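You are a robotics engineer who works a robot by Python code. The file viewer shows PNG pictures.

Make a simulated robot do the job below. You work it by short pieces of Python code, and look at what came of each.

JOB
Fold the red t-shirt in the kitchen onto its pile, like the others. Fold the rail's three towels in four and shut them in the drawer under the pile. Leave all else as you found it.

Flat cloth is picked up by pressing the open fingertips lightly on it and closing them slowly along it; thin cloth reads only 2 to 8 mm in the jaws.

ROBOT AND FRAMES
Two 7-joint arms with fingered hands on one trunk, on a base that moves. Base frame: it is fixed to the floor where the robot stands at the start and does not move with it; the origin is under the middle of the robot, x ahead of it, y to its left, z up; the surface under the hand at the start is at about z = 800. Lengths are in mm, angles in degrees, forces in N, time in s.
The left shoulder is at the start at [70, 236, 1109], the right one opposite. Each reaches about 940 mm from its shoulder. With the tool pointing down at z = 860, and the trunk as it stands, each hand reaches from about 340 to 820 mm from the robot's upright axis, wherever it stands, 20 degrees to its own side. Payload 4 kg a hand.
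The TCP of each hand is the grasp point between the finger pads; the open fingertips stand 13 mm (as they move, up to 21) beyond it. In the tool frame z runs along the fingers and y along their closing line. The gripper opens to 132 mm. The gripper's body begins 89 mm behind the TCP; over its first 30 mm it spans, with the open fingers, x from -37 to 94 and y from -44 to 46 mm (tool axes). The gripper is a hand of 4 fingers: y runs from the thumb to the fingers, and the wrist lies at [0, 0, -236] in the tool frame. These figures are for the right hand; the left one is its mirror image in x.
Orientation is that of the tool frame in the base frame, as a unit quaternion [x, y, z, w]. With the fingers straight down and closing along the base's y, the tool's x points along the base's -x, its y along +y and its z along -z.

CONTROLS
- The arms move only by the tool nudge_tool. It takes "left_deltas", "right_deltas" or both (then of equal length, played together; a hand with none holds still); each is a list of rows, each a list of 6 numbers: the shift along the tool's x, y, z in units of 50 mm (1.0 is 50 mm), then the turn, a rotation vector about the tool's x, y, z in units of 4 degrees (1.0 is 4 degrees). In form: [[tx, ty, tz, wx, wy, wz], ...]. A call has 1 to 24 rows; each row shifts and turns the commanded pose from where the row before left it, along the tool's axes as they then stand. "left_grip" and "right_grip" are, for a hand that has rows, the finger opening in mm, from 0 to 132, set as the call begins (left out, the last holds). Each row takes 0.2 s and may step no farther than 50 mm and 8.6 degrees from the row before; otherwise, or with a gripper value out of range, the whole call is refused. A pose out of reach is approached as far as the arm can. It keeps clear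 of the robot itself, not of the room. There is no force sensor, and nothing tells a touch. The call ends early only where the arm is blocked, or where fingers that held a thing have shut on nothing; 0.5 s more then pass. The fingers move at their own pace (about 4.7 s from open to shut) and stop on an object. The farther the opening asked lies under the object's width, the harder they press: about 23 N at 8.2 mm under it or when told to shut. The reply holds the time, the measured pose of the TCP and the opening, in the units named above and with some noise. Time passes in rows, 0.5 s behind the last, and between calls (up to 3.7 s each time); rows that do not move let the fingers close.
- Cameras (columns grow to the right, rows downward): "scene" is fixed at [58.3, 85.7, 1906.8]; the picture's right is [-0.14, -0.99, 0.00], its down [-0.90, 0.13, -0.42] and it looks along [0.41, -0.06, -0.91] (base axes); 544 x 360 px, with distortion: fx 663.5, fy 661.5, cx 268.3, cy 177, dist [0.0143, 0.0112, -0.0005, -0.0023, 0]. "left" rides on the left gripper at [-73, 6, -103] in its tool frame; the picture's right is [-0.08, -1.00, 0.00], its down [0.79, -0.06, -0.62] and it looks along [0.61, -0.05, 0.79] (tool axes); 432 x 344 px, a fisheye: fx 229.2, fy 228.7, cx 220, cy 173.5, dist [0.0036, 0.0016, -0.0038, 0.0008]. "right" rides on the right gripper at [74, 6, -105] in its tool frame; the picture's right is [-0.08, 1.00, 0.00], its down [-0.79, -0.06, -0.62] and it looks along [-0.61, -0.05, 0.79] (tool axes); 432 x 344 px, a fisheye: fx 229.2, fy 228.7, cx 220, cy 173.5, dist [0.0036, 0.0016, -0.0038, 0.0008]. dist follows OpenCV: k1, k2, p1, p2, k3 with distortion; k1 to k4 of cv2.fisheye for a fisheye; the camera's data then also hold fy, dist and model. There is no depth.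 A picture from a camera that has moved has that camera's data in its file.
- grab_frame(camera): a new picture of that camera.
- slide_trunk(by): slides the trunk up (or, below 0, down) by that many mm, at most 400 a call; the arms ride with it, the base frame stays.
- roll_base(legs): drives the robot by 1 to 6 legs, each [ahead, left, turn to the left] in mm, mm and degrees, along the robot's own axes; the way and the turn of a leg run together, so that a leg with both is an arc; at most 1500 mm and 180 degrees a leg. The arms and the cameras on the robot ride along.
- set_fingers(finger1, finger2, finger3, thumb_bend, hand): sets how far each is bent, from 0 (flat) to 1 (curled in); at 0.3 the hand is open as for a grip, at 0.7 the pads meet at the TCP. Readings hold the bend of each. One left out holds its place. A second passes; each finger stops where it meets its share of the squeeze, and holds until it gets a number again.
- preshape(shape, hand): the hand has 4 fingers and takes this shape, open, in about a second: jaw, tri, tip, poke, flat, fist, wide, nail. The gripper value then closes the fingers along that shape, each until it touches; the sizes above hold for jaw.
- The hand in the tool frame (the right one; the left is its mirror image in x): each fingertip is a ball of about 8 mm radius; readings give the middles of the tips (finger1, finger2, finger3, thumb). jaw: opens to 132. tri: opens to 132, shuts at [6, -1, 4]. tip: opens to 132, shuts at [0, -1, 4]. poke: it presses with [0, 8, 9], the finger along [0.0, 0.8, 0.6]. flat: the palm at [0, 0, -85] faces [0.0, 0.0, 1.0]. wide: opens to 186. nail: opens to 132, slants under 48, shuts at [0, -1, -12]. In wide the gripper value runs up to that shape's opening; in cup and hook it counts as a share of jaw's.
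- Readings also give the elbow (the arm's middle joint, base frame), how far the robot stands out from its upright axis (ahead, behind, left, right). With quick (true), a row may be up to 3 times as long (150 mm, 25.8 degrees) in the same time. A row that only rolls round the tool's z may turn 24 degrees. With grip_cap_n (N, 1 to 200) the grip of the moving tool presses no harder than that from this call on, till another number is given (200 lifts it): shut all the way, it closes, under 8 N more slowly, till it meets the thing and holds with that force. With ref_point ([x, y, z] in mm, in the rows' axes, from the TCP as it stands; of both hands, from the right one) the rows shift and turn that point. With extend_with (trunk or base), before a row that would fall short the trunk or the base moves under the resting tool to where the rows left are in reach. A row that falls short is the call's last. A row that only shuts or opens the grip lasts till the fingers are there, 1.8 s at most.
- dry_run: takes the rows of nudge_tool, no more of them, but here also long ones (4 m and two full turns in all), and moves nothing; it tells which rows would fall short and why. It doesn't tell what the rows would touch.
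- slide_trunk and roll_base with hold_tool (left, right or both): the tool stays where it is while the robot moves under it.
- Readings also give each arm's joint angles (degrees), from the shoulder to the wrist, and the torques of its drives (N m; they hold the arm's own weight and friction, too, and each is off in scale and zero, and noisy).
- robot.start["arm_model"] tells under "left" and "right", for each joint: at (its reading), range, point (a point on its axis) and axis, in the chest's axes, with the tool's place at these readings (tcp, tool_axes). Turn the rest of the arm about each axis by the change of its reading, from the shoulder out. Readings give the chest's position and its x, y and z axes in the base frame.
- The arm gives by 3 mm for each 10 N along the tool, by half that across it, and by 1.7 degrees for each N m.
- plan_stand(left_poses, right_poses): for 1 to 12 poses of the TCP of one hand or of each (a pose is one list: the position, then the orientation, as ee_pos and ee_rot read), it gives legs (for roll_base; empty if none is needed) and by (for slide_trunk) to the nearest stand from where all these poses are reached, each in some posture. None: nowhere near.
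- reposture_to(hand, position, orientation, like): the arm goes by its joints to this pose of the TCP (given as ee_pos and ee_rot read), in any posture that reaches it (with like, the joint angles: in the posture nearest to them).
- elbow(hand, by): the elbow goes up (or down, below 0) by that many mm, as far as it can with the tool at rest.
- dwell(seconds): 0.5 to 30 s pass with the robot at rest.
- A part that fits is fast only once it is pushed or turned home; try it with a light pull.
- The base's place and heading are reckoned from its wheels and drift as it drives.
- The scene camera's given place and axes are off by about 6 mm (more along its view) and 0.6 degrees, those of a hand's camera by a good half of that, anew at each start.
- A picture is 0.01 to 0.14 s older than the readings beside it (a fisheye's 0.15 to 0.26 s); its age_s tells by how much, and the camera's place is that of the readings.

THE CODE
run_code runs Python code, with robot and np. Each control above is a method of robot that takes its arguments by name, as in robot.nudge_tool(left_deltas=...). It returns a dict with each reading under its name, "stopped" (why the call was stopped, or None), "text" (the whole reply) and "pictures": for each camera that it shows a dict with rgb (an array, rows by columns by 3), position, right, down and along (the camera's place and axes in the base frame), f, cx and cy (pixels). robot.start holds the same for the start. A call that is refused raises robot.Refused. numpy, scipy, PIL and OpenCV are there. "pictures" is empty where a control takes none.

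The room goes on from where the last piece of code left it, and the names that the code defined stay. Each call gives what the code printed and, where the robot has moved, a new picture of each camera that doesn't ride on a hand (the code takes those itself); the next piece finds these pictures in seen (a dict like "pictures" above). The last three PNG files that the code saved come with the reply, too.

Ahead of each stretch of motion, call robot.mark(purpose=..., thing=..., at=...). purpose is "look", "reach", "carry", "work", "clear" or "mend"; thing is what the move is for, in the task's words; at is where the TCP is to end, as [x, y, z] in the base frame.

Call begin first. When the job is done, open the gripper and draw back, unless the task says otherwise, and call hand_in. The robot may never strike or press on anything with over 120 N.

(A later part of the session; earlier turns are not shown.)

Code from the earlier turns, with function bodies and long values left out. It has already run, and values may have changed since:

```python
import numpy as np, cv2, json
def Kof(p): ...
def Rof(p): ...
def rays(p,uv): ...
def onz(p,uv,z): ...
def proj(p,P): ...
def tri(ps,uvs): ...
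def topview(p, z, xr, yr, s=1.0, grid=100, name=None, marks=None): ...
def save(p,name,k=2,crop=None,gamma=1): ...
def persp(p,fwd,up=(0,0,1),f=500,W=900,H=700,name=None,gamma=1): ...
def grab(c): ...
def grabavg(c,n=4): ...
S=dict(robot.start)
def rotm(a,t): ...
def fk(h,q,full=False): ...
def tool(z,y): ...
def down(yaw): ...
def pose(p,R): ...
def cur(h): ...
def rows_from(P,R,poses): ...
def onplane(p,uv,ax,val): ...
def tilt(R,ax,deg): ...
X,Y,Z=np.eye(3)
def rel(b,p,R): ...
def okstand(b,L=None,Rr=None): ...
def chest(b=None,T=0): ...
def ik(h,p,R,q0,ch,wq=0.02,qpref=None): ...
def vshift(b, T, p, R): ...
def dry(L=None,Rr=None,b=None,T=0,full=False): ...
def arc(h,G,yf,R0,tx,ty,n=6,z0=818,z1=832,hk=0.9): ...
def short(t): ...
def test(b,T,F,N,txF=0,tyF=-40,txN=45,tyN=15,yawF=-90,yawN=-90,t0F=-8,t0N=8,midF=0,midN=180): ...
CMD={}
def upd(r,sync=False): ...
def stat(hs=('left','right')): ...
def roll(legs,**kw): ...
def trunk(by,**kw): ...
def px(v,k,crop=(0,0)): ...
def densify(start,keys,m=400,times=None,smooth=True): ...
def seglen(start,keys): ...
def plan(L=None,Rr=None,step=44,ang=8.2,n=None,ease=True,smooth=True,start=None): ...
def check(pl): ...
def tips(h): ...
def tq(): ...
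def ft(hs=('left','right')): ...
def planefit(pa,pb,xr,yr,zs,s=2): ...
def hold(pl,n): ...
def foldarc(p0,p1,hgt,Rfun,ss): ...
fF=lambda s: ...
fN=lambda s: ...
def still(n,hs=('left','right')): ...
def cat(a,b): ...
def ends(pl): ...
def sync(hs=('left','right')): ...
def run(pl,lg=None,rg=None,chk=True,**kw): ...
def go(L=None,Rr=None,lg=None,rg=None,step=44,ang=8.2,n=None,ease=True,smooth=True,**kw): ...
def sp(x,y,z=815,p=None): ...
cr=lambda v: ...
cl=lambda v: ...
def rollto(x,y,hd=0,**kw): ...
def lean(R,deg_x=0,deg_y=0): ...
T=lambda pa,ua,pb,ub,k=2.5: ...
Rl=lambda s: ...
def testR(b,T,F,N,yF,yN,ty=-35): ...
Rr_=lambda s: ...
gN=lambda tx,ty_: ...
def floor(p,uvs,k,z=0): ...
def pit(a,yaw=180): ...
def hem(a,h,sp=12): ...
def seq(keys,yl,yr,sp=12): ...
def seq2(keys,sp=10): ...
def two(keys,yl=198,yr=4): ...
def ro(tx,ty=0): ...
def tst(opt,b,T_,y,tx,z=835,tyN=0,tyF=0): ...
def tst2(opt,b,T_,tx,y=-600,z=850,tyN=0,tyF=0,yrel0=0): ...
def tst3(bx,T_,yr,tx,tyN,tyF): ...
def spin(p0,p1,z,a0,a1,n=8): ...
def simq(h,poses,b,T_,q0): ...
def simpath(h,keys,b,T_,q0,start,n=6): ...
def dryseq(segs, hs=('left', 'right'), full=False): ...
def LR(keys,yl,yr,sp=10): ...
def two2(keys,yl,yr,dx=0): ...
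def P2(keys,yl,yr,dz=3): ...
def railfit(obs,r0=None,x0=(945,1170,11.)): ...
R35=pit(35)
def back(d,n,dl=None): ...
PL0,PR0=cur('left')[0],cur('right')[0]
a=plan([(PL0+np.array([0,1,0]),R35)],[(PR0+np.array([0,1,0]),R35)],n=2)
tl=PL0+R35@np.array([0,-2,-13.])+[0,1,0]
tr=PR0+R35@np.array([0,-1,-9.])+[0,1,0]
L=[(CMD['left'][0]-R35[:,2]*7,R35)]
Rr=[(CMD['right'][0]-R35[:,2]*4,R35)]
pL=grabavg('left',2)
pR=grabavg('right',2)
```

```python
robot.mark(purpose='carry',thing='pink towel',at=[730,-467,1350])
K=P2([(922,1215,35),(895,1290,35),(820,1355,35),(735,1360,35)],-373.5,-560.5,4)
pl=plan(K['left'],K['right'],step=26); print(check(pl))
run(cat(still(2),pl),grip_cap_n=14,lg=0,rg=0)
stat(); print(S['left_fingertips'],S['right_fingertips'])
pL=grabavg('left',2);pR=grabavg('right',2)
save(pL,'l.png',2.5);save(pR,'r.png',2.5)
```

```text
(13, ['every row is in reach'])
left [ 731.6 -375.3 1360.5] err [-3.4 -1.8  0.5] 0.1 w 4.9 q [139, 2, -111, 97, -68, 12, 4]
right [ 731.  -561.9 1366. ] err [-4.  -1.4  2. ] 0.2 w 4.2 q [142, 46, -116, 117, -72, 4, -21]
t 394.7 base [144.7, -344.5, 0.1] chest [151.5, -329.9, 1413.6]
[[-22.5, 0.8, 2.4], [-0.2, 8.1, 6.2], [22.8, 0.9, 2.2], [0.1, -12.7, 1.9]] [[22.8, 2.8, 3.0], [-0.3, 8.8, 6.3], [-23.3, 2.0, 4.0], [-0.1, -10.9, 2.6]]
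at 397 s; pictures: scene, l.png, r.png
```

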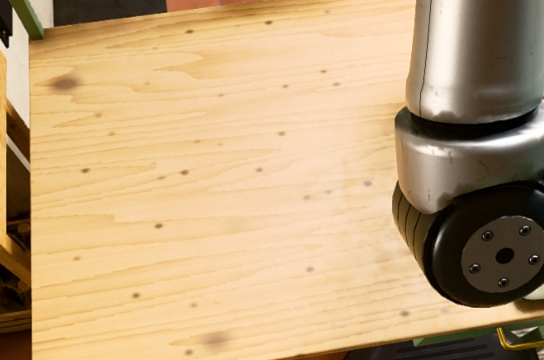

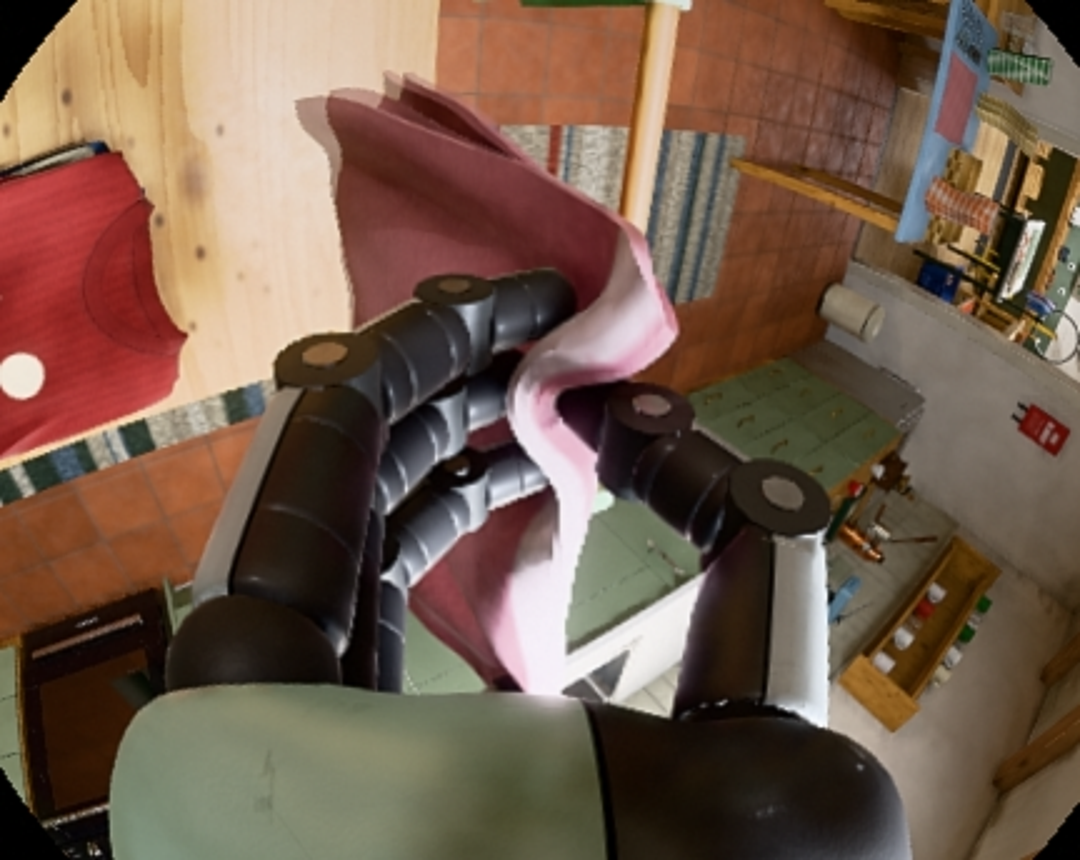

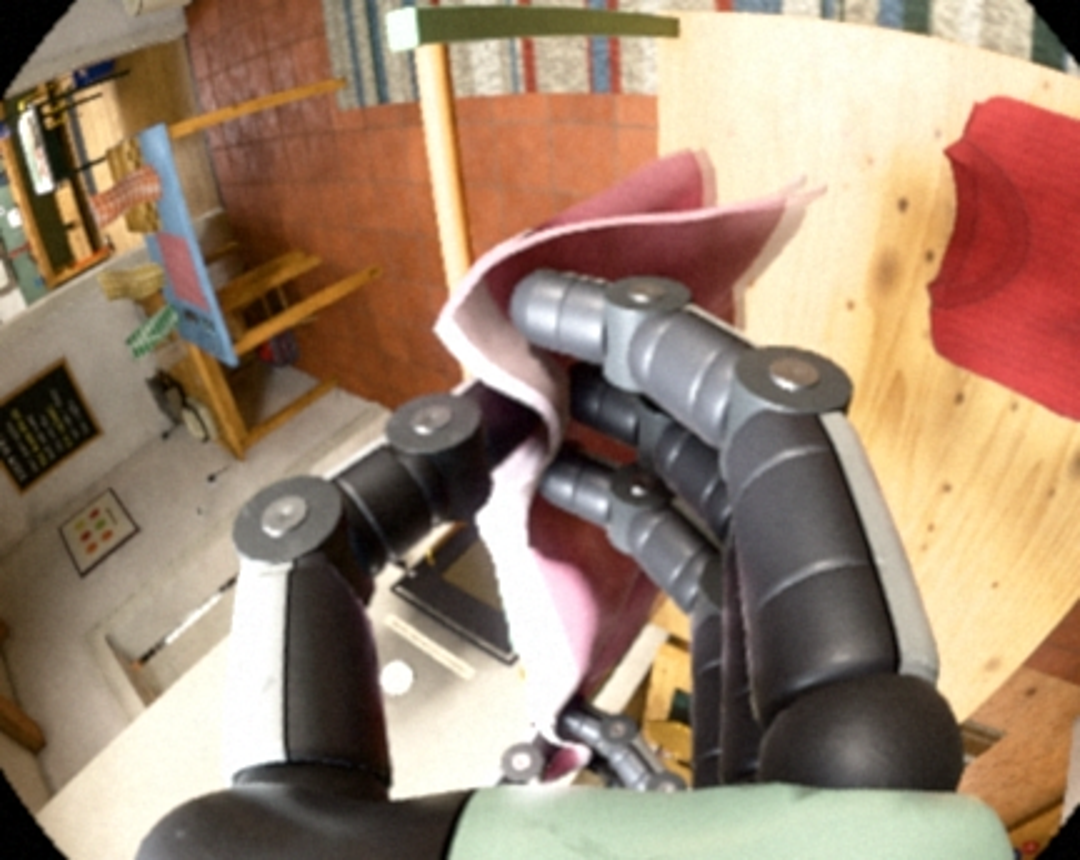

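```python
def pair(c,psi,half,a=0,dz=4):
    u=rotm(Z,np.radians(psi))@np.array([0,1.,0]); R=rotm(Z,np.radians(psi))@pit(a); c=np.array(c,float)
    return (c+half*u,R),(c-half*u+[0,0,dz],R)
def PP(lst): return {'left':[pair(*k)[0] for k in lst],'right':[pair(*k)[1] for k in lst]}
for bx in (-60,-100,-140):
  for T_ in (140,220):
    b=(bx,0,0)
    s1=P2([(660,1110,28),(650,1045,30),(560,950,36),(450,850,43),(390,824,45),(370,880,35)],93,-93)
    print(bx,T_,'lay',dryseq([(b,T_,s1)]))
    for psi in (90,-90):
        s2=PP([((480,0,900),psi*.5,85),((510,0,815),psi,80),((510,0,980),psi,80),((480,0,980),psi/2,80),((450,0,980),0,80)])
        print('   ',psi,dryseq([(b,T_,s1),(b,T_,s2)]))
```

```text
-60 140 lay ['r:5,6 the arm would meet the other arm 30.0/1.0']
    90 ['r:5,6 the arm would meet the other arm 30.0/1.0']
    -90 ['l:8 the arm would meet the other arm 28.0/11.0', 'r:5,6,8 the arm would meet the other arm 30.0/1.0']
-60 220 lay ['every row is in reach']
    90 ['l:8 the arm would meet the other arm 27.0/12.0', 'r:8 the arm would meet the other arm 30.0/12.0']
    -90 ['l:8,9,10,11 the arm would meet the other arm 45.0/17.0']
-100 140 lay ['every row is in reach']
    90 ['l:8 the arm would meet the other arm 44.0/19.0', 'r:8,9 the arm would meet the other arm 54.0/21.0']
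    -90 ['l:8,9 the arm would meet the other arm 49.0/19.0', 'r:8 the arm would meet the other arm 45.0/19.0']
-100 220 lay ['every row is in reach']
    90 ['l:8 the arm would meet the other arm 61.0/26.0', 'r:8,9 the arm would meet the other arm 49.0/19.0']
    -90 ['l:8,9 the arm would meet the other arm 67.0/26.0', 'r:8 the arm would meet the other arm 10.0/4.0']
-140 140 lay ['every row is in reach']
    90 ['l:8 the arm would meet the other arm 62.0/26.0', 'r:8,9,10 joint 3 at its end (1 is at the  74.0/28.0']
    -90 ['l:8,9,10 the arm would meet the other arm 72.0/28.0', 'r:8 the arm would meet the other arm 62.0/26.0']
-140 220 lay ['every row is in reach']
    90 ['l:8,9 the arm would meet the other arm 77.0/33.0', 'r:8,9,10 joint 3 at its end (1 is at the  94.0/37.0']
    -90 ['l:8,9,10 joint 3 at its end (1 is at the  93.0/36.0', 'r:8 the arm would meet the other arm 75.0/32.0']
at 399 s; pictures: scene
```

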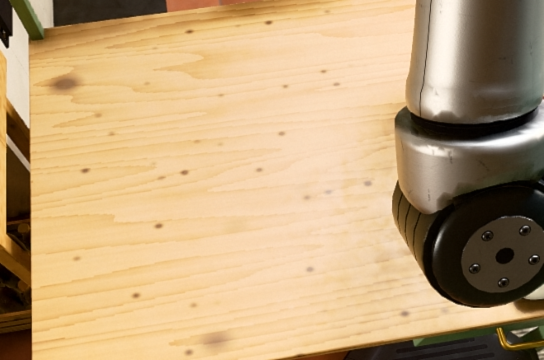

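```python
def laykeys(c,psi,half=93.5):
    # towel centre c; pulled toward -d
    d=rotm(Z,np.radians(psi))@X; c=np.array([c[0],c[1],0.])
    return [(c+d*s+[0,0,z],psi,half,a) for s,z,a in [(140,1110,25),(135,1045,28),(50,950,35),(-55,855,42),(-115,824,45),(-135,880,35)]]
for bx in (-60,-100):
  for T_ in (150,220):
    for p1,p2 in ((-45,45),(45,-45),(-35,55),(-55,35)):
        b=(bx,0,0); c=(470,0)
        s1=PP(laykeys(c,p1))
        s2=PP([((*c,900),(p1+p2)/2,90),((*c,815),p2,82),((*c,980),p2,82),((c[0]-30,0,980),p2/2,82),((c[0]-30,0,980),0,82)])
        print(bx,T_,p1,p2,dryseq([(b,T_,s1),(b,T_,s2)]))
```

```text
-60 150 -45 45 ['r:4,5,6 joint 2, 5 at its end (1 is at t 25.0/2.0']
-60 150 45 -45 ["l:4,5,6 the arm would meet the robot's b 43.0/2.0"]
-60 150 -35 55 ['r:5,6 joint 2, 5 at its end (1 is at t 70.0/4.0']
-60 150 -55 35 ['r:4,5,6,7 joint 2, 5 at its end (1 is at t 48.0/3.0']
-60 220 -45 45 ['r:4,5,6 joint 2, 5 at its end (1 is at t 32.0/2.0']
-60 220 45 -45 ["l:4,5,6 the arm would meet the robot's b 43.0/2.0"]
-60 220 -35 55 ['r:4,5,6 joint 2, 5 at its end (1 is at t 7.0/1.0']
-60 220 -55 35 ['r:4,5,6,7 joint 2, 5 at its end (1 is at t 56.0/3.0']
-100 150 -45 45 ['r:4,5,6 joint 2, 5 at its end (1 is at t 10.0/1.0']
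-100 150 45 -45 ["l:4,5,6 the arm would meet the robot's b 24.0/1.0"]
-100 150 -35 55 ['r:5,6 joint 2, 5 at its end (1 is at t 47.0/3.0']
-100 150 -55 35 ['r:4,5,6 joint 2, 5 at its end (1 is at t 37.0/2.0']
-100 220 -45 45 ['r:4,5,6 joint 2, 5 at its end (1 is at t 13.0/1.0']
-100 220 45 -45 ["l:4,5,6 the arm would meet the robot's b 21.0/1.0"]
-100 220 -35 55 ['r:5,6 joint 2, 5 at its end (1 is at t 47.0/3.0']
-100 220 -55 35 ['r:4,5,6 joint 2, 5 at its end (1 is at t 44.0/2.0']
at 399 s; pictures: scene
```

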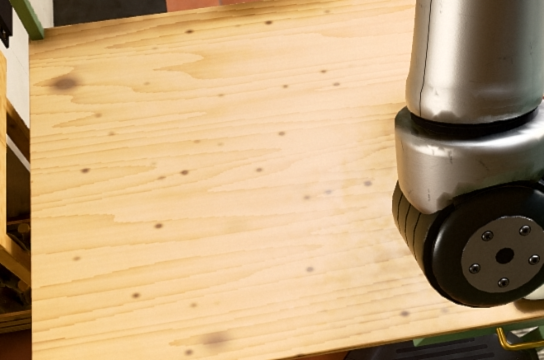

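```python
for bx in (-90,-130):
  for T_ in (150,220):
    for cy in (-70,-130):
      for p1,p2 in ((-45,45),(-38,52)):
        b=(bx,0,0); c=(470,cy)
        s1=PP(laykeys(c,p1))
        s2=PP([((*c,900),(p1+p2)/2,90),((*c,815),p2,82),((*c,980),p2,82),((c[0]-30,cy/2,980),p2/2,82),((c[0]-30,0,980),0,82)])
        print(bx,T_,cy,p1,p2,dryseq([(b,T_,s1),(b,T_,s2)]))
```

```text
-90 150 -70 -45 45 ['r:5,6 joint 2, 5 at its end (1 is at t 35.0/2.0']
-90 150 -70 -38 52 ['r:5 joint 2, 5 at its end (1 is at t 24.0/1.0']
-90 150 -130 -45 45 ['every row is in reach']
-90 150 -130 -38 52 ['every row is in reach']
-90 220 -70 -45 45 ['r:5,6 joint 2, 5 at its end (1 is at t 36.0/2.0']
-90 220 -70 -38 52 ['r:5 joint 2, 5 at its end (1 is at t 24.0/1.0']
-90 220 -130 -45 45 ['every row is in reach']
-90 220 -130 -38 52 ['r:5 joint 3, 5 at its end (1 is at t 8.0/1.0']
-130 150 -70 -45 45 ['r:5 joint 2, 5 at its end (1 is at t 17.0/1.0']
-130 150 -70 -38 52 ['every row is in reach']
-130 150 -130 -45 45 ["l:1,2 the arm would meet the robot's b 30.0/6.0"]
-130 150 -130 -38 52 ["l:1,2 the arm would meet the robot's b 22.0/4.0"]
-130 220 -70 -45 45 ['r:5 joint 2, 5 at its end (1 is at t 17.0/1.0']
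-130 220 -70 -38 52 ['every row is in reach']
-130 220 -130 -45 45 ["l:1,2 the arm would meet the robot's b 23.0/4.0"]
-130 220 -130 -38 52 ["l:1 the arm would meet the robot's b 14.0/2.0"]
at 399 s; pictures: scene
```

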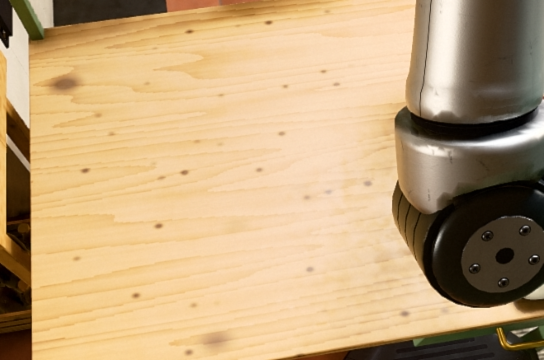

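```python
c=(470,-100); PSI1=-40
robot.mark(purpose='carry',thing='pink towel',at=[382,-26,826])
rollto(-95,25,0)
trunk(-155)
stat()
ks=laykeys(c,PSI1)
K=PP(ks[:3])
pl=plan(K['left'],K['right'],step=30,ang=5); print(check(pl))
run(pl,grip_cap_n=10)
stat()
pL=grabavg('left',2);pR=grabavg('right',2)
save(pL,'l.png',2.5);save(pR,'r.png',2.5)
p=grab('scene'); save(p,'s.png',2)
```

```text
left [4.9310e+02 5.0000e-01 1.2067e+03] err [0. 0. 0.] 0.0 w 4.7 q [140, 5, -112, 99, -68, 11, 4]
right [ 489.9 -186.9 1211. ] err [0. 0. 0.] 0.0 w 4.2 q [142, 44, -115, 117, -73, 5, -19]
t 404.8 base [-94.6, 35.2, -0.7] chest [-87.8, 35.1, 1256.6]
(17, ['every row is in reach'])
left [569.1 -57.4 949.9] err [ 0.7  3.1 -0.1] 0.3 w 2.6 q [108, 6, -125, 87, -32, -5, -46]
right [ 449.4 -199.9  954. ] err [ 1.2  3.9 -0. ] 0.2 w 2.1 q [118, 20, -133, 120, -74, -18, 44]
t 410.2 base [-94.6, 35.2, -0.7] chest [-86.4, 35.9, 1256.7]
at 410 s; pictures: scene, l.png, r.png, s.png
```

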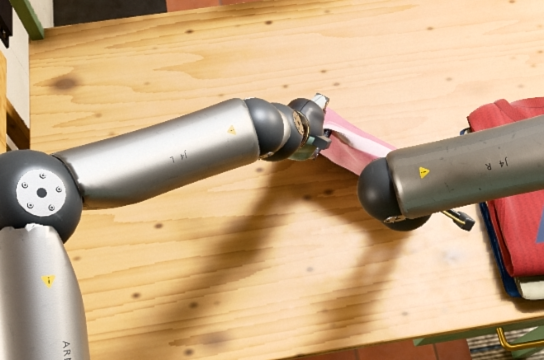

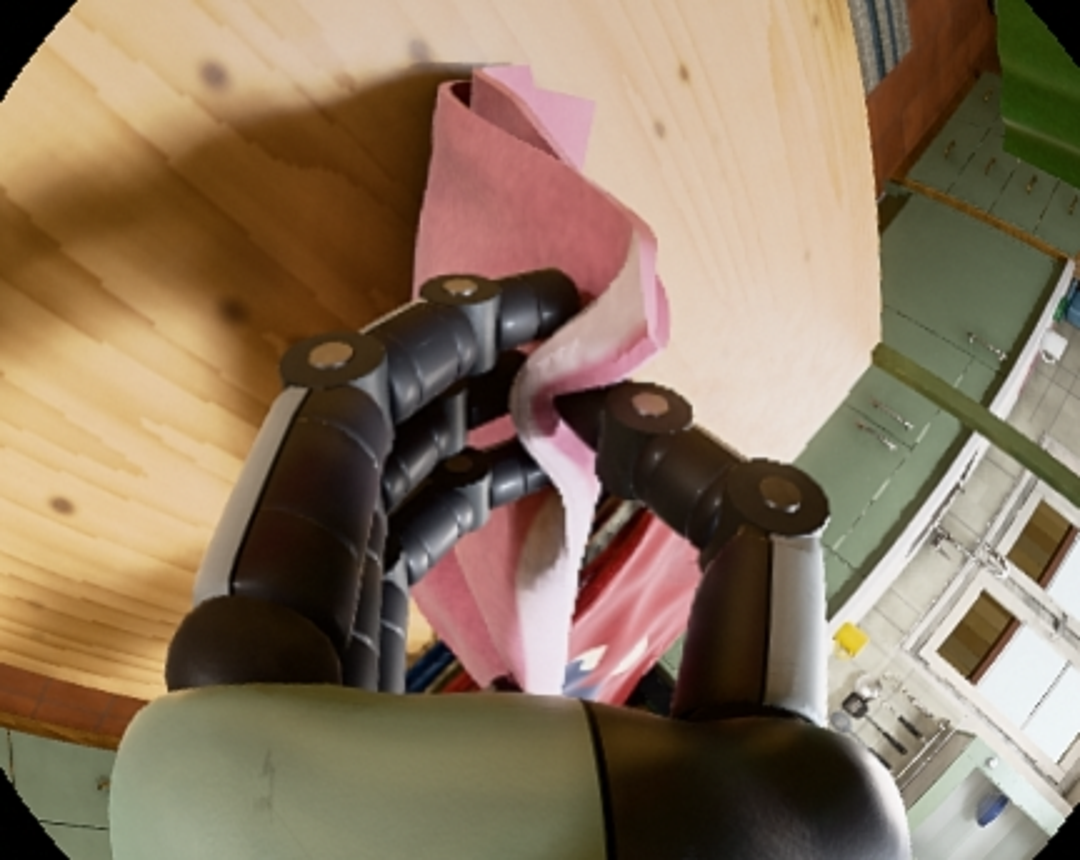

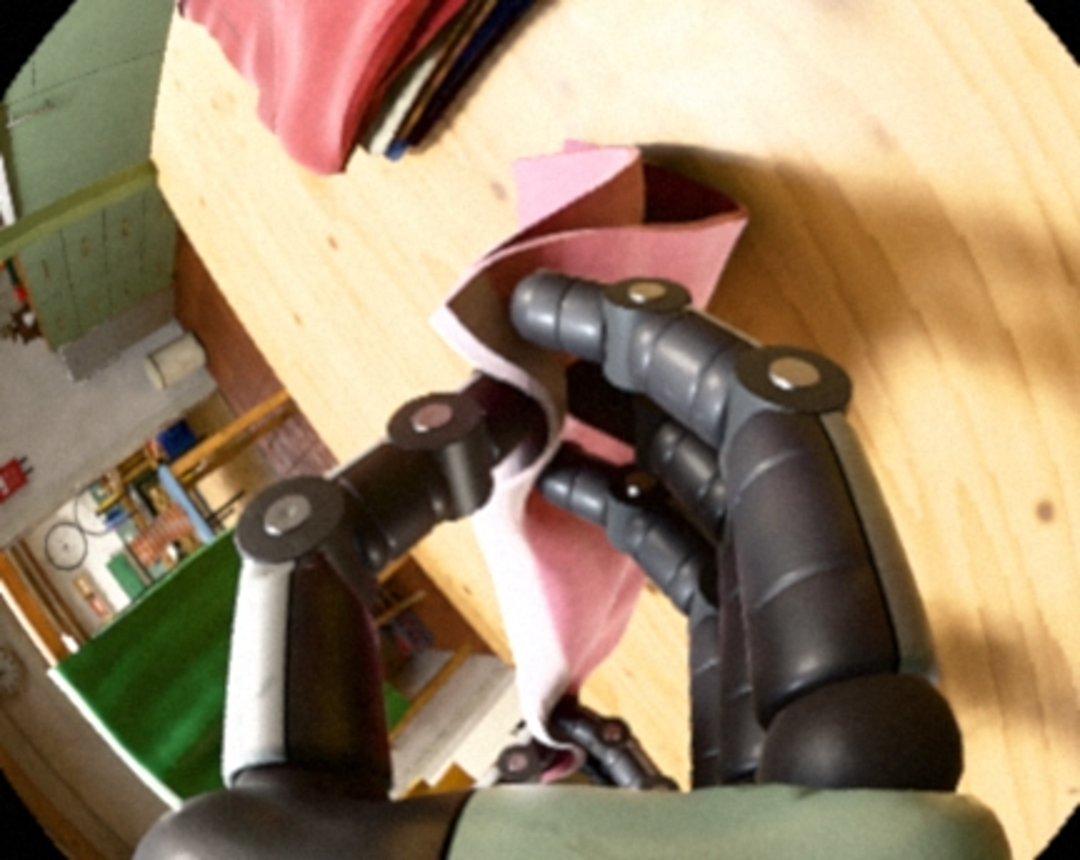

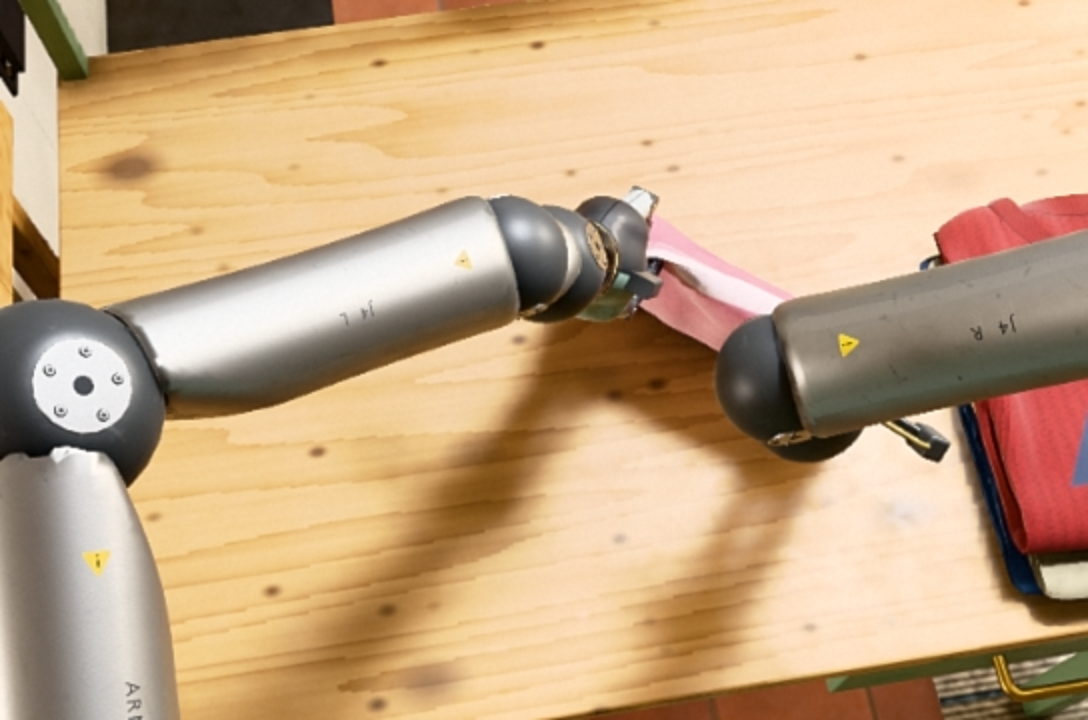

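```python
K=PP(ks[3:5])
pl=plan(K['left'],K['right'],step=25,ang=5); print(check(pl))
run(pl)
stat(); ft()
pL=grabavg('left',2);pR=grabavg('right',2)
save(pL,'l.png',2.5);save(pR,'r.png',2.5)
p=grab('scene'); save(p,'s.png',2)
```

```text
(10, ['every row is in reach'])
left [442.7  48.7 823. ] err [ 0.7  3.2 -1. ] 0.1 w 2.3 q [83, 35, -125, 114, -7, -39, -80]
right [323.6 -93.5 828. ] err [1.8 4.2 0. ] 0.2 w 1.8 q [97, -23, -141, 116, -84, -19, 92]
t 413.6 base [-94.6, 35.2, -0.6] chest [-87.4, 37.5, 1257.0]
left tips z [819.8, 812.9, 821.8, 829.6] bend [0.73, 0.7, 0.74, 0.67] rel z [4.4, 6.2, 3.1, 3.2]
right tips z [823.8, 817.3, 824.7, 834.0] bend [0.73, 0.68, 0.73, 0.68] rel z [3.0, 6.3, 2.5, 2.8]
at 414 s; pictures: scene, l.png, r.png, s.png
```

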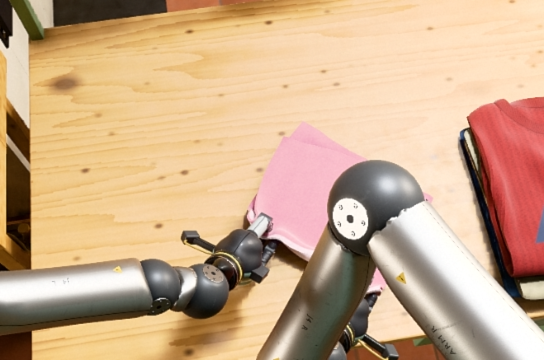

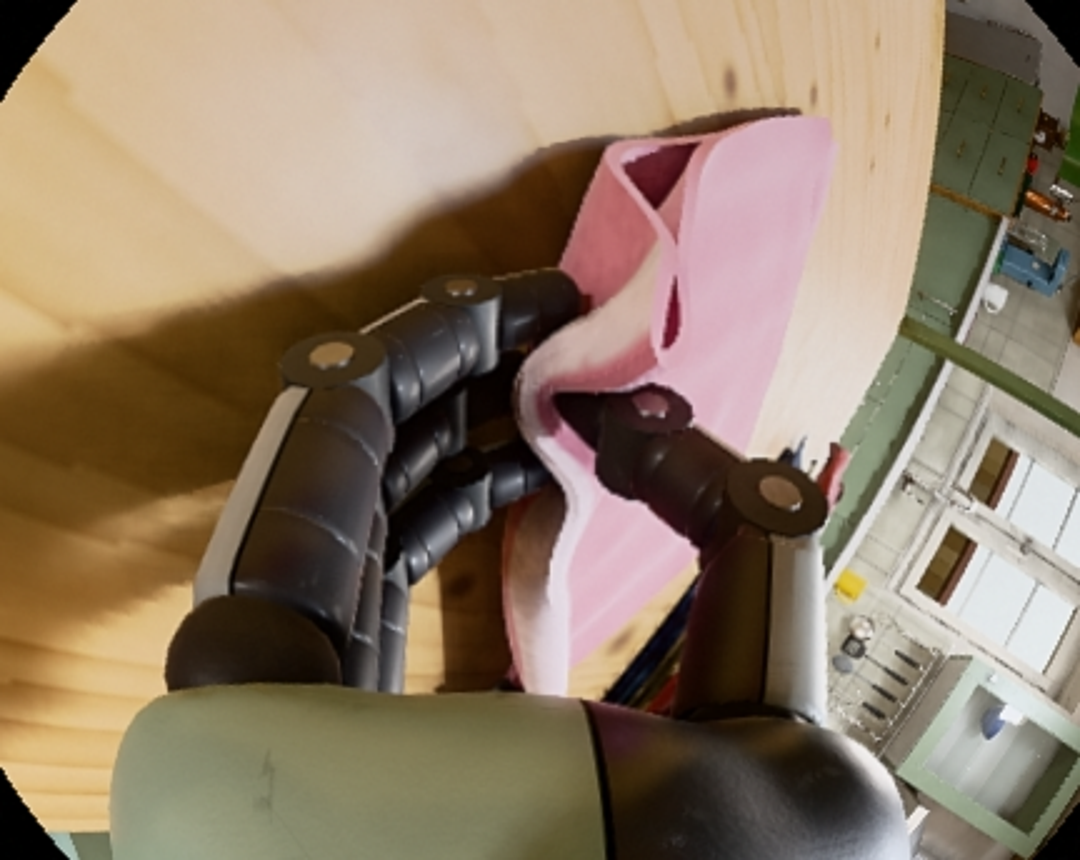

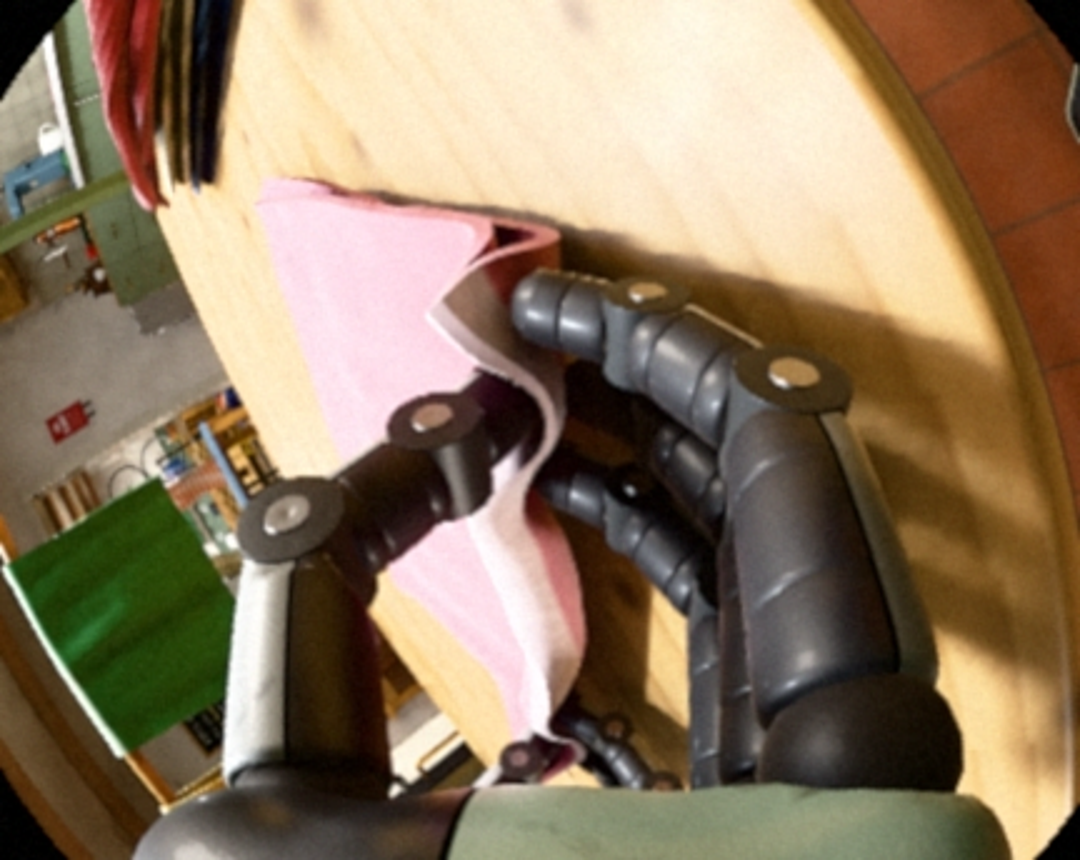

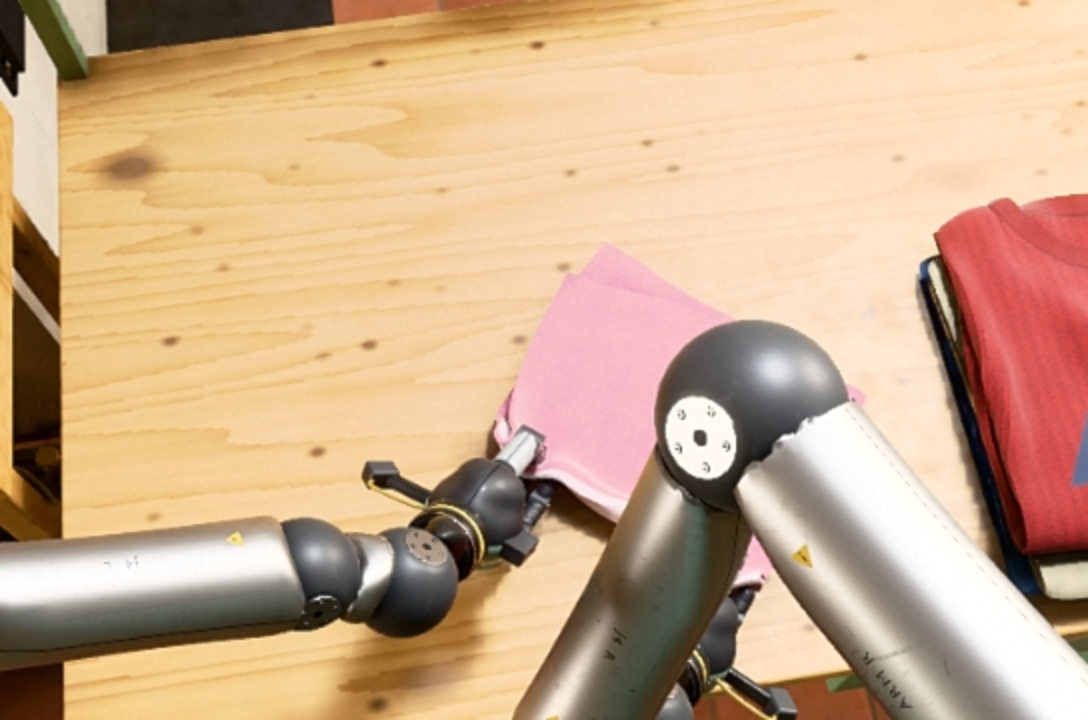

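```python
robot.mark(purpose='clear',thing='pink towel',at=[330,-20,950])
d=rotm(Z,np.radians(PSI1))@X; C0=np.array([*c,0.])
K1=PP([(C0-117*d+[0,0,830],PSI1,93.5,45)])
a=plan(K1['left'],K1['right'],n=6)
K2=PP([(C0-140*d+[0,0,845],PSI1,95,42),(C0-150*d+[0,0,900],PSI1+5,110,35)])
b=plan(K2['left']+[((330,160,980),pit(20,170))],K2['right']+[((280,-230,980),pit(20,175))],start=ends(a))
pl=cat(a,b); print(check(pl))
run(pl,lg=34,rg=34,grip_cap_n=200)
stat()
p=grabavg('scene',3); topview(p,806,(230,700),(-330,170),1.8,50,'t.png')
pL=grabavg('left',2);pR=grabavg('right',2)
save(pL,'l.png',2.5);save(pR,'r.png',2.5)
```

```text
(14, ['right hand would fall short: row 11, 12, 13, 14 (row 11: joint 4, 5 at its end (1 is at the shoulder); short by 30.0 mm and 6.0 degrees; the last pose is in reach with the trunk moved by 100.0 mm; with extend_with the robot looks for a place from which the rows are in reach)'])
NOT RUN 14 ['right hand would fall short: row 11, 12, 13, 14 (row 11: joint 4, 5 at its end (1 is at the shoulder); short by 30.0 mm and 6.0 degrees; the last pose is in reach with the trunk moved by 100.0 mm; with extend_with the robot looks for a place from which the rows are in reach)']
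Traceback (most recent call last):
  File "code141", line 9, in <module>
    run(pl,lg=34,rg=34,grip_cap_n=200)
    ~~~^^^^^^^^^^^^^^^^^^^^^^^^^^^^^^^
  File "code33", line 7, in run
    if t!=['every row is in reach']: print('NOT RUN',N,t); raise RuntimeError('dry run fails')
                                                           ^^^^^^^^^^^^^^^^^^^^^^^^^^^^^^^^^^^
RuntimeError: dry run fails
at 414 s; pictures: scene
```

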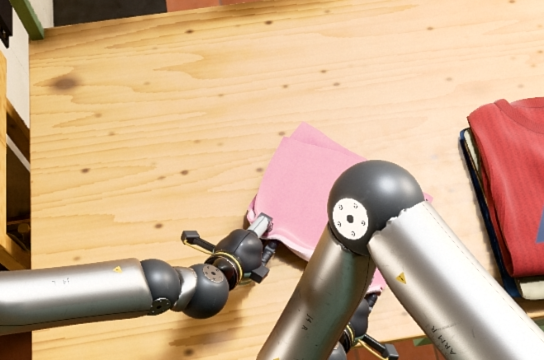

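```python
b=plan(K2['left']+[((440,150,950),pit(30,170))],K2['right']+[((390,-170,950),pit(28,168))],start=ends(a))
pl=cat(a,b); print(check(pl))
run(pl,lg=34,rg=34,grip_cap_n=200)
stat()
p=grabavg('scene',3); topview(p,806,(230,700),(-330,170),1.8,50,'t.png')
pL=grabavg('left',2);pR=grabavg('right',2)
save(pL,'l.png',2.5);save(pR,'r.png',2.5)
```

```text
(13, ['every row is in reach'])
left [440.7 152.4 949.2] err [ 0.7  2.4 -0.8] 0.2 w 33.8 q [107, 29, -115, 124, -70, -27, -7]
right [ 391.4 -166.2  950.7] err [1.4 3.8 0.7] 0.3 w 34.3 q [121, 39, -133, 136, -57, -26, 9]
t 417.7 base [-94.7, 35.2, -0.7] chest [-87.5, 36.7, 1255.8]
at 418 s; pictures: scene, t.png, l.png, r.png
```

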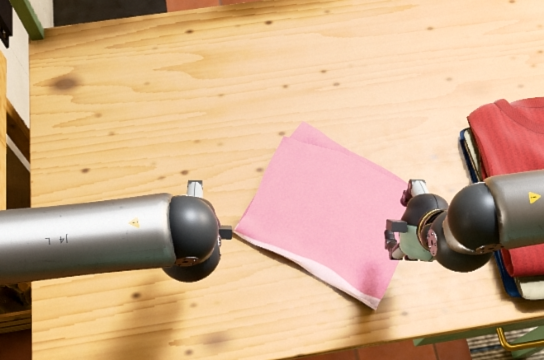

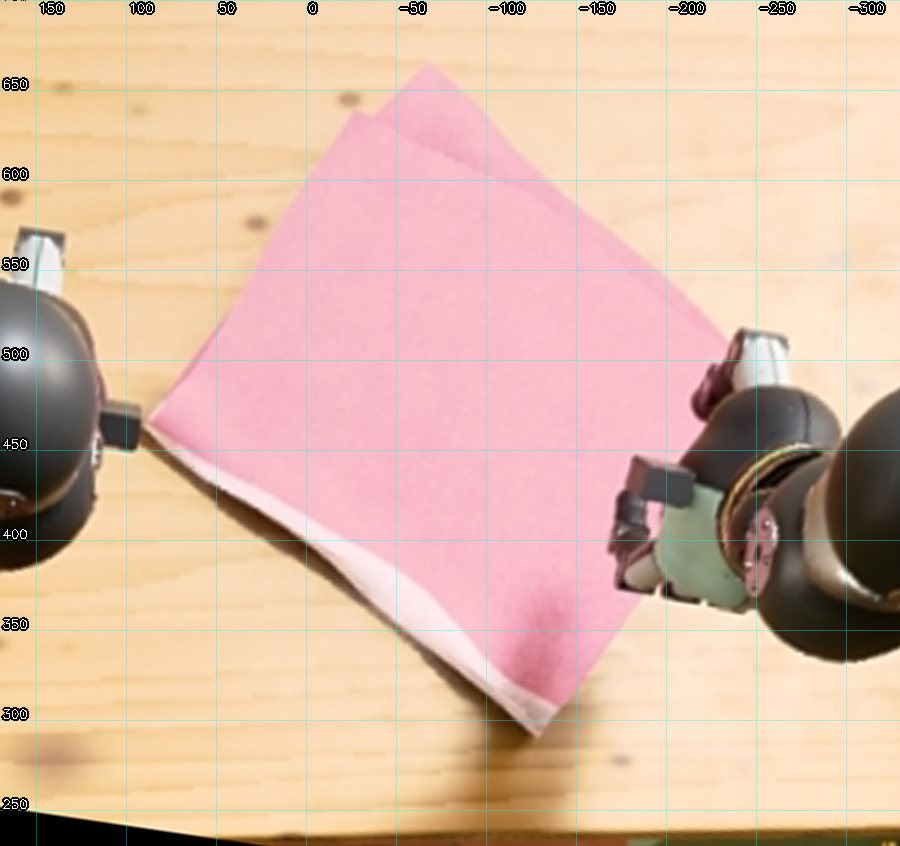

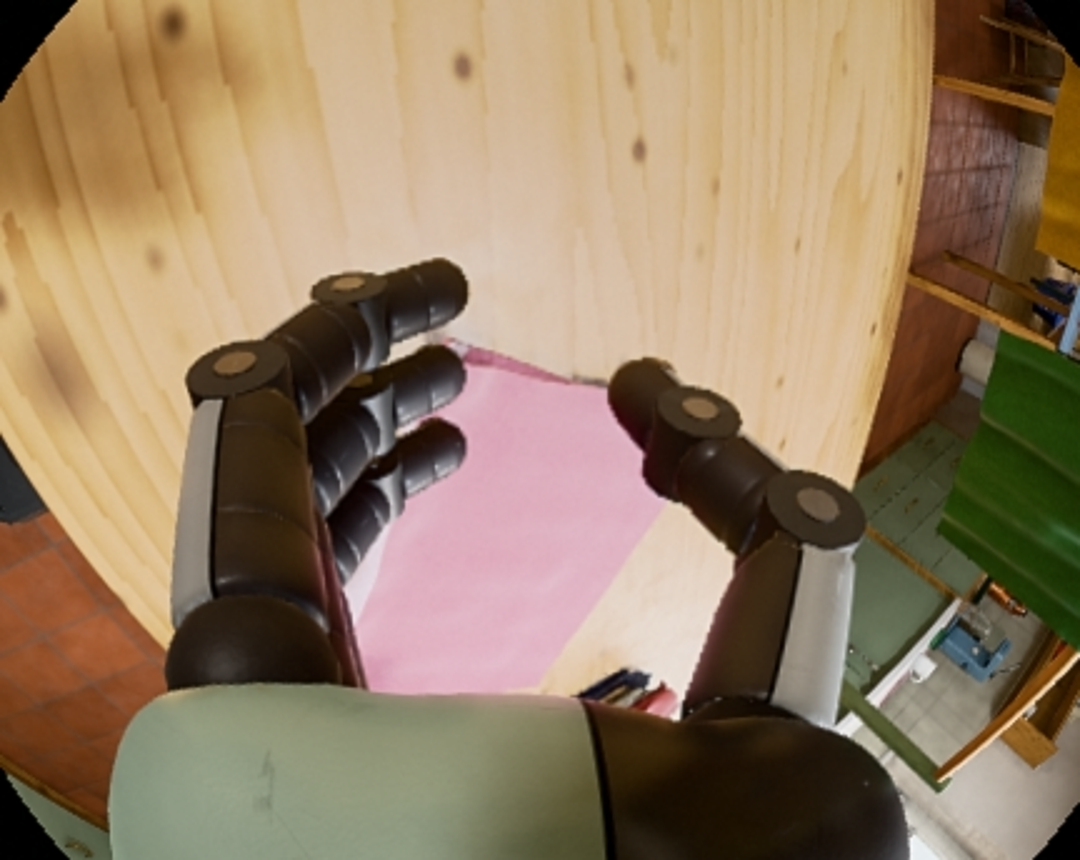

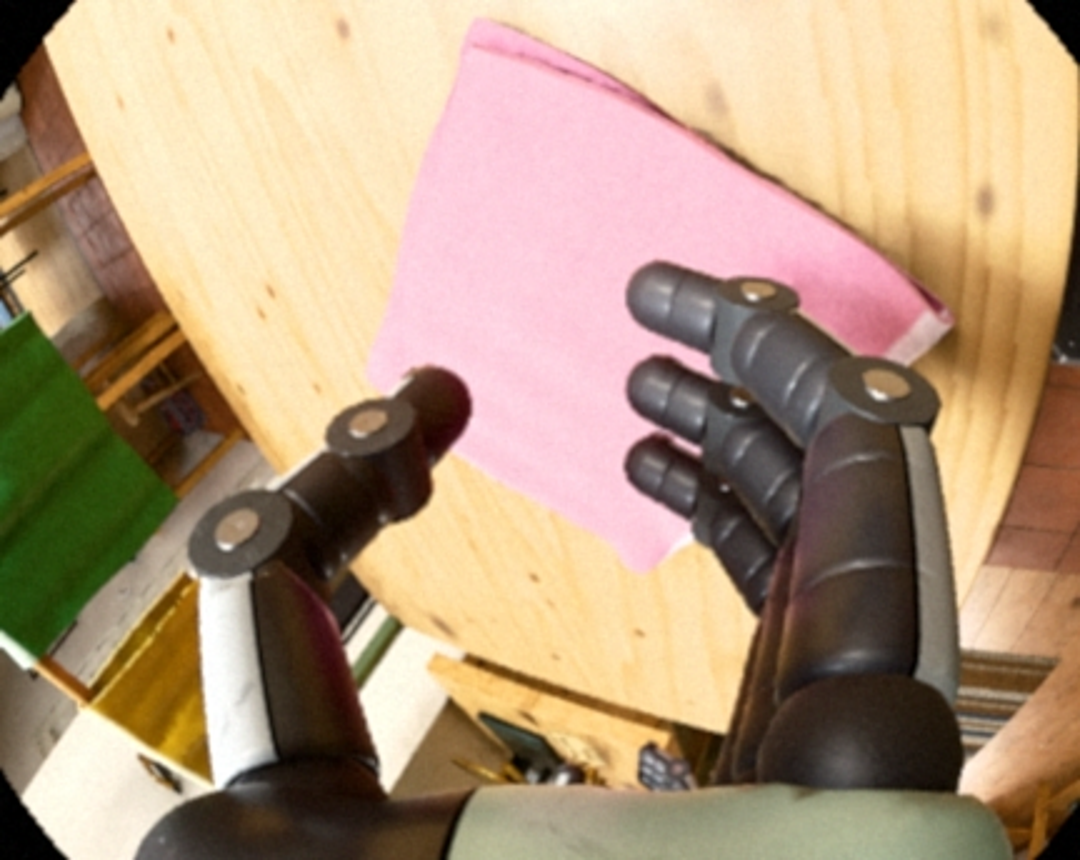

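```python
for b in ((-420,-100,0),(-480,-150,0),(-540,-200,0),(-480,-60,0)):
  for T_ in (150,50):
    for pa in (65,78):
        Rr=[((120,-398,790),pit(pa-10)),((212,-398,725),pit(pa)),((60,-398,725),pit(pa)),((-100,-398,725),pit(pa)),((-130,-398,760),pit(pa-5)),((-60,-330,900),pit(35))]
        print(b,T_,pa,short(dry(Rr=Rr,b=b,T=T_)))
```

```text
(-420, -100, 0) 150 65 ['r:6 joint 4, 5 at its end (1 is at t 76.0/11.0']
(-420, -100, 0) 150 78 ['r:6 joint 4 at its end (1 is at the  67.0/15.0']
(-420, -100, 0) 50 65 ['r:6 joint 4, 5 at its end (1 is at t 159.0/24.0']
(-420, -100, 0) 50 78 ['r:6 joint 4 at its end (1 is at the  134.0/30.0']
(-480, -150, 0) 150 65 ['r:6 joint 5, 7 at its end (1 is at t 65.0/9.0']
(-480, -150, 0) 150 78 ['r:6 joint 5, 7 at its end (1 is at t 65.0/15.0']
(-480, -150, 0) 50 65 ['r:6 joint 4, 5, 7 at its end (1 is a 155.0/23.0']
(-480, -150, 0) 50 78 ['r:6 joint 4, 5, 7 at its end (1 is a 136.0/30.0']
(-540, -200, 0) 150 65 ['r:6 joint 5, 7 at its end (1 is at t 65.0/9.0']
(-540, -200, 0) 150 78 ['r:6 joint 5, 7 at its end (1 is at t 69.0/16.0']
(-540, -200, 0) 50 65 ['r:6 joint 5, 7 at its end (1 is at t 172.0/25.0']
(-540, -200, 0) 50 78 ['r:6 joint 5, 7 at its end (1 is at t 154.0/34.0']
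(-480, -60, 0) 150 65 ['r:6 joint 4 at its end (1 is at the  33.0/5.0']
(-480, -60, 0) 150 78 ['r:6 joint 4 at its end (1 is at the  33.0/7.0']
(-480, -60, 0) 50 65 ['r:6 joint 3, 4 at its end (1 is at t 140.0/21.0']
(-480, -60, 0) 50 78 ['r:6 joint 4 at its end (1 is at the  121.0/27.0']
at 418 s; pictures: scene
```

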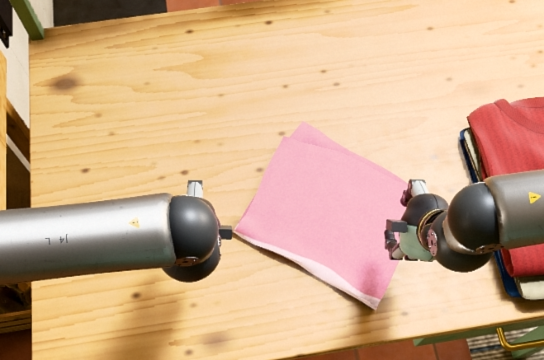

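```python
b=(-500,-130,0)
Rr=[((70,-380,860),pit(45)),((140,-398,770),pit(60)),((212,-398,725),pit(68)),((60,-398,725),pit(68)),((-100,-398,725),pit(68)),((-135,-398,745),pit(65)),((-90,-398,850),pit(62)),((110,-350,900),pit(40)),((100,-280,950),pit(15))]
print(short(dry(Rr=Rr,b=b,T=147)))
robot.mark(purpose='reach',thing='drawer handle',at=[140,-398,770])
rollto(*b)
stat()
p=grabavg('scene',3); ps_pink=p
pR6=grabavg('right',3); save(pR6,'r0.png',2.5)
go(Rr=[((70,-380,860),pit(45)),((135,-398,775),pit(60))],rg=50)
stat(['right'])
pR7=grabavg('right',3); save(pR7,'r.png',2.5)
topview(p,806,(230,700),(-330,170),1.8,50,'t.png')
```

```text
['every row is in reach']
left [ 35.  -16.6 949.9] err [0. 0. 0.] 0.0 w 33.8 q [107, 29, -115, 124, -70, -27, -7]
right [ -12.5 -335.8  950.5] err [0. 0. 0.] 0.0 w 34.3 q [121, 39, -133, 136, -57, -26, 9]
t 420.8 base [-495.5, -136.1, -0.1] chest [-492.2, -135.0, 1255.7]
right [ 135.3 -398.8  774.9] err [ 0.3 -0.8 -0.1] 0.1 w 49.4 q [65, 49, -123, 97, 31, -47, -92]
t 422.8 base [-495.5, -136.2, -0.1] chest [-491.5, -134.9, 1255.7]
at 423 s; pictures: scene, r0.png, r.png, t.png
```

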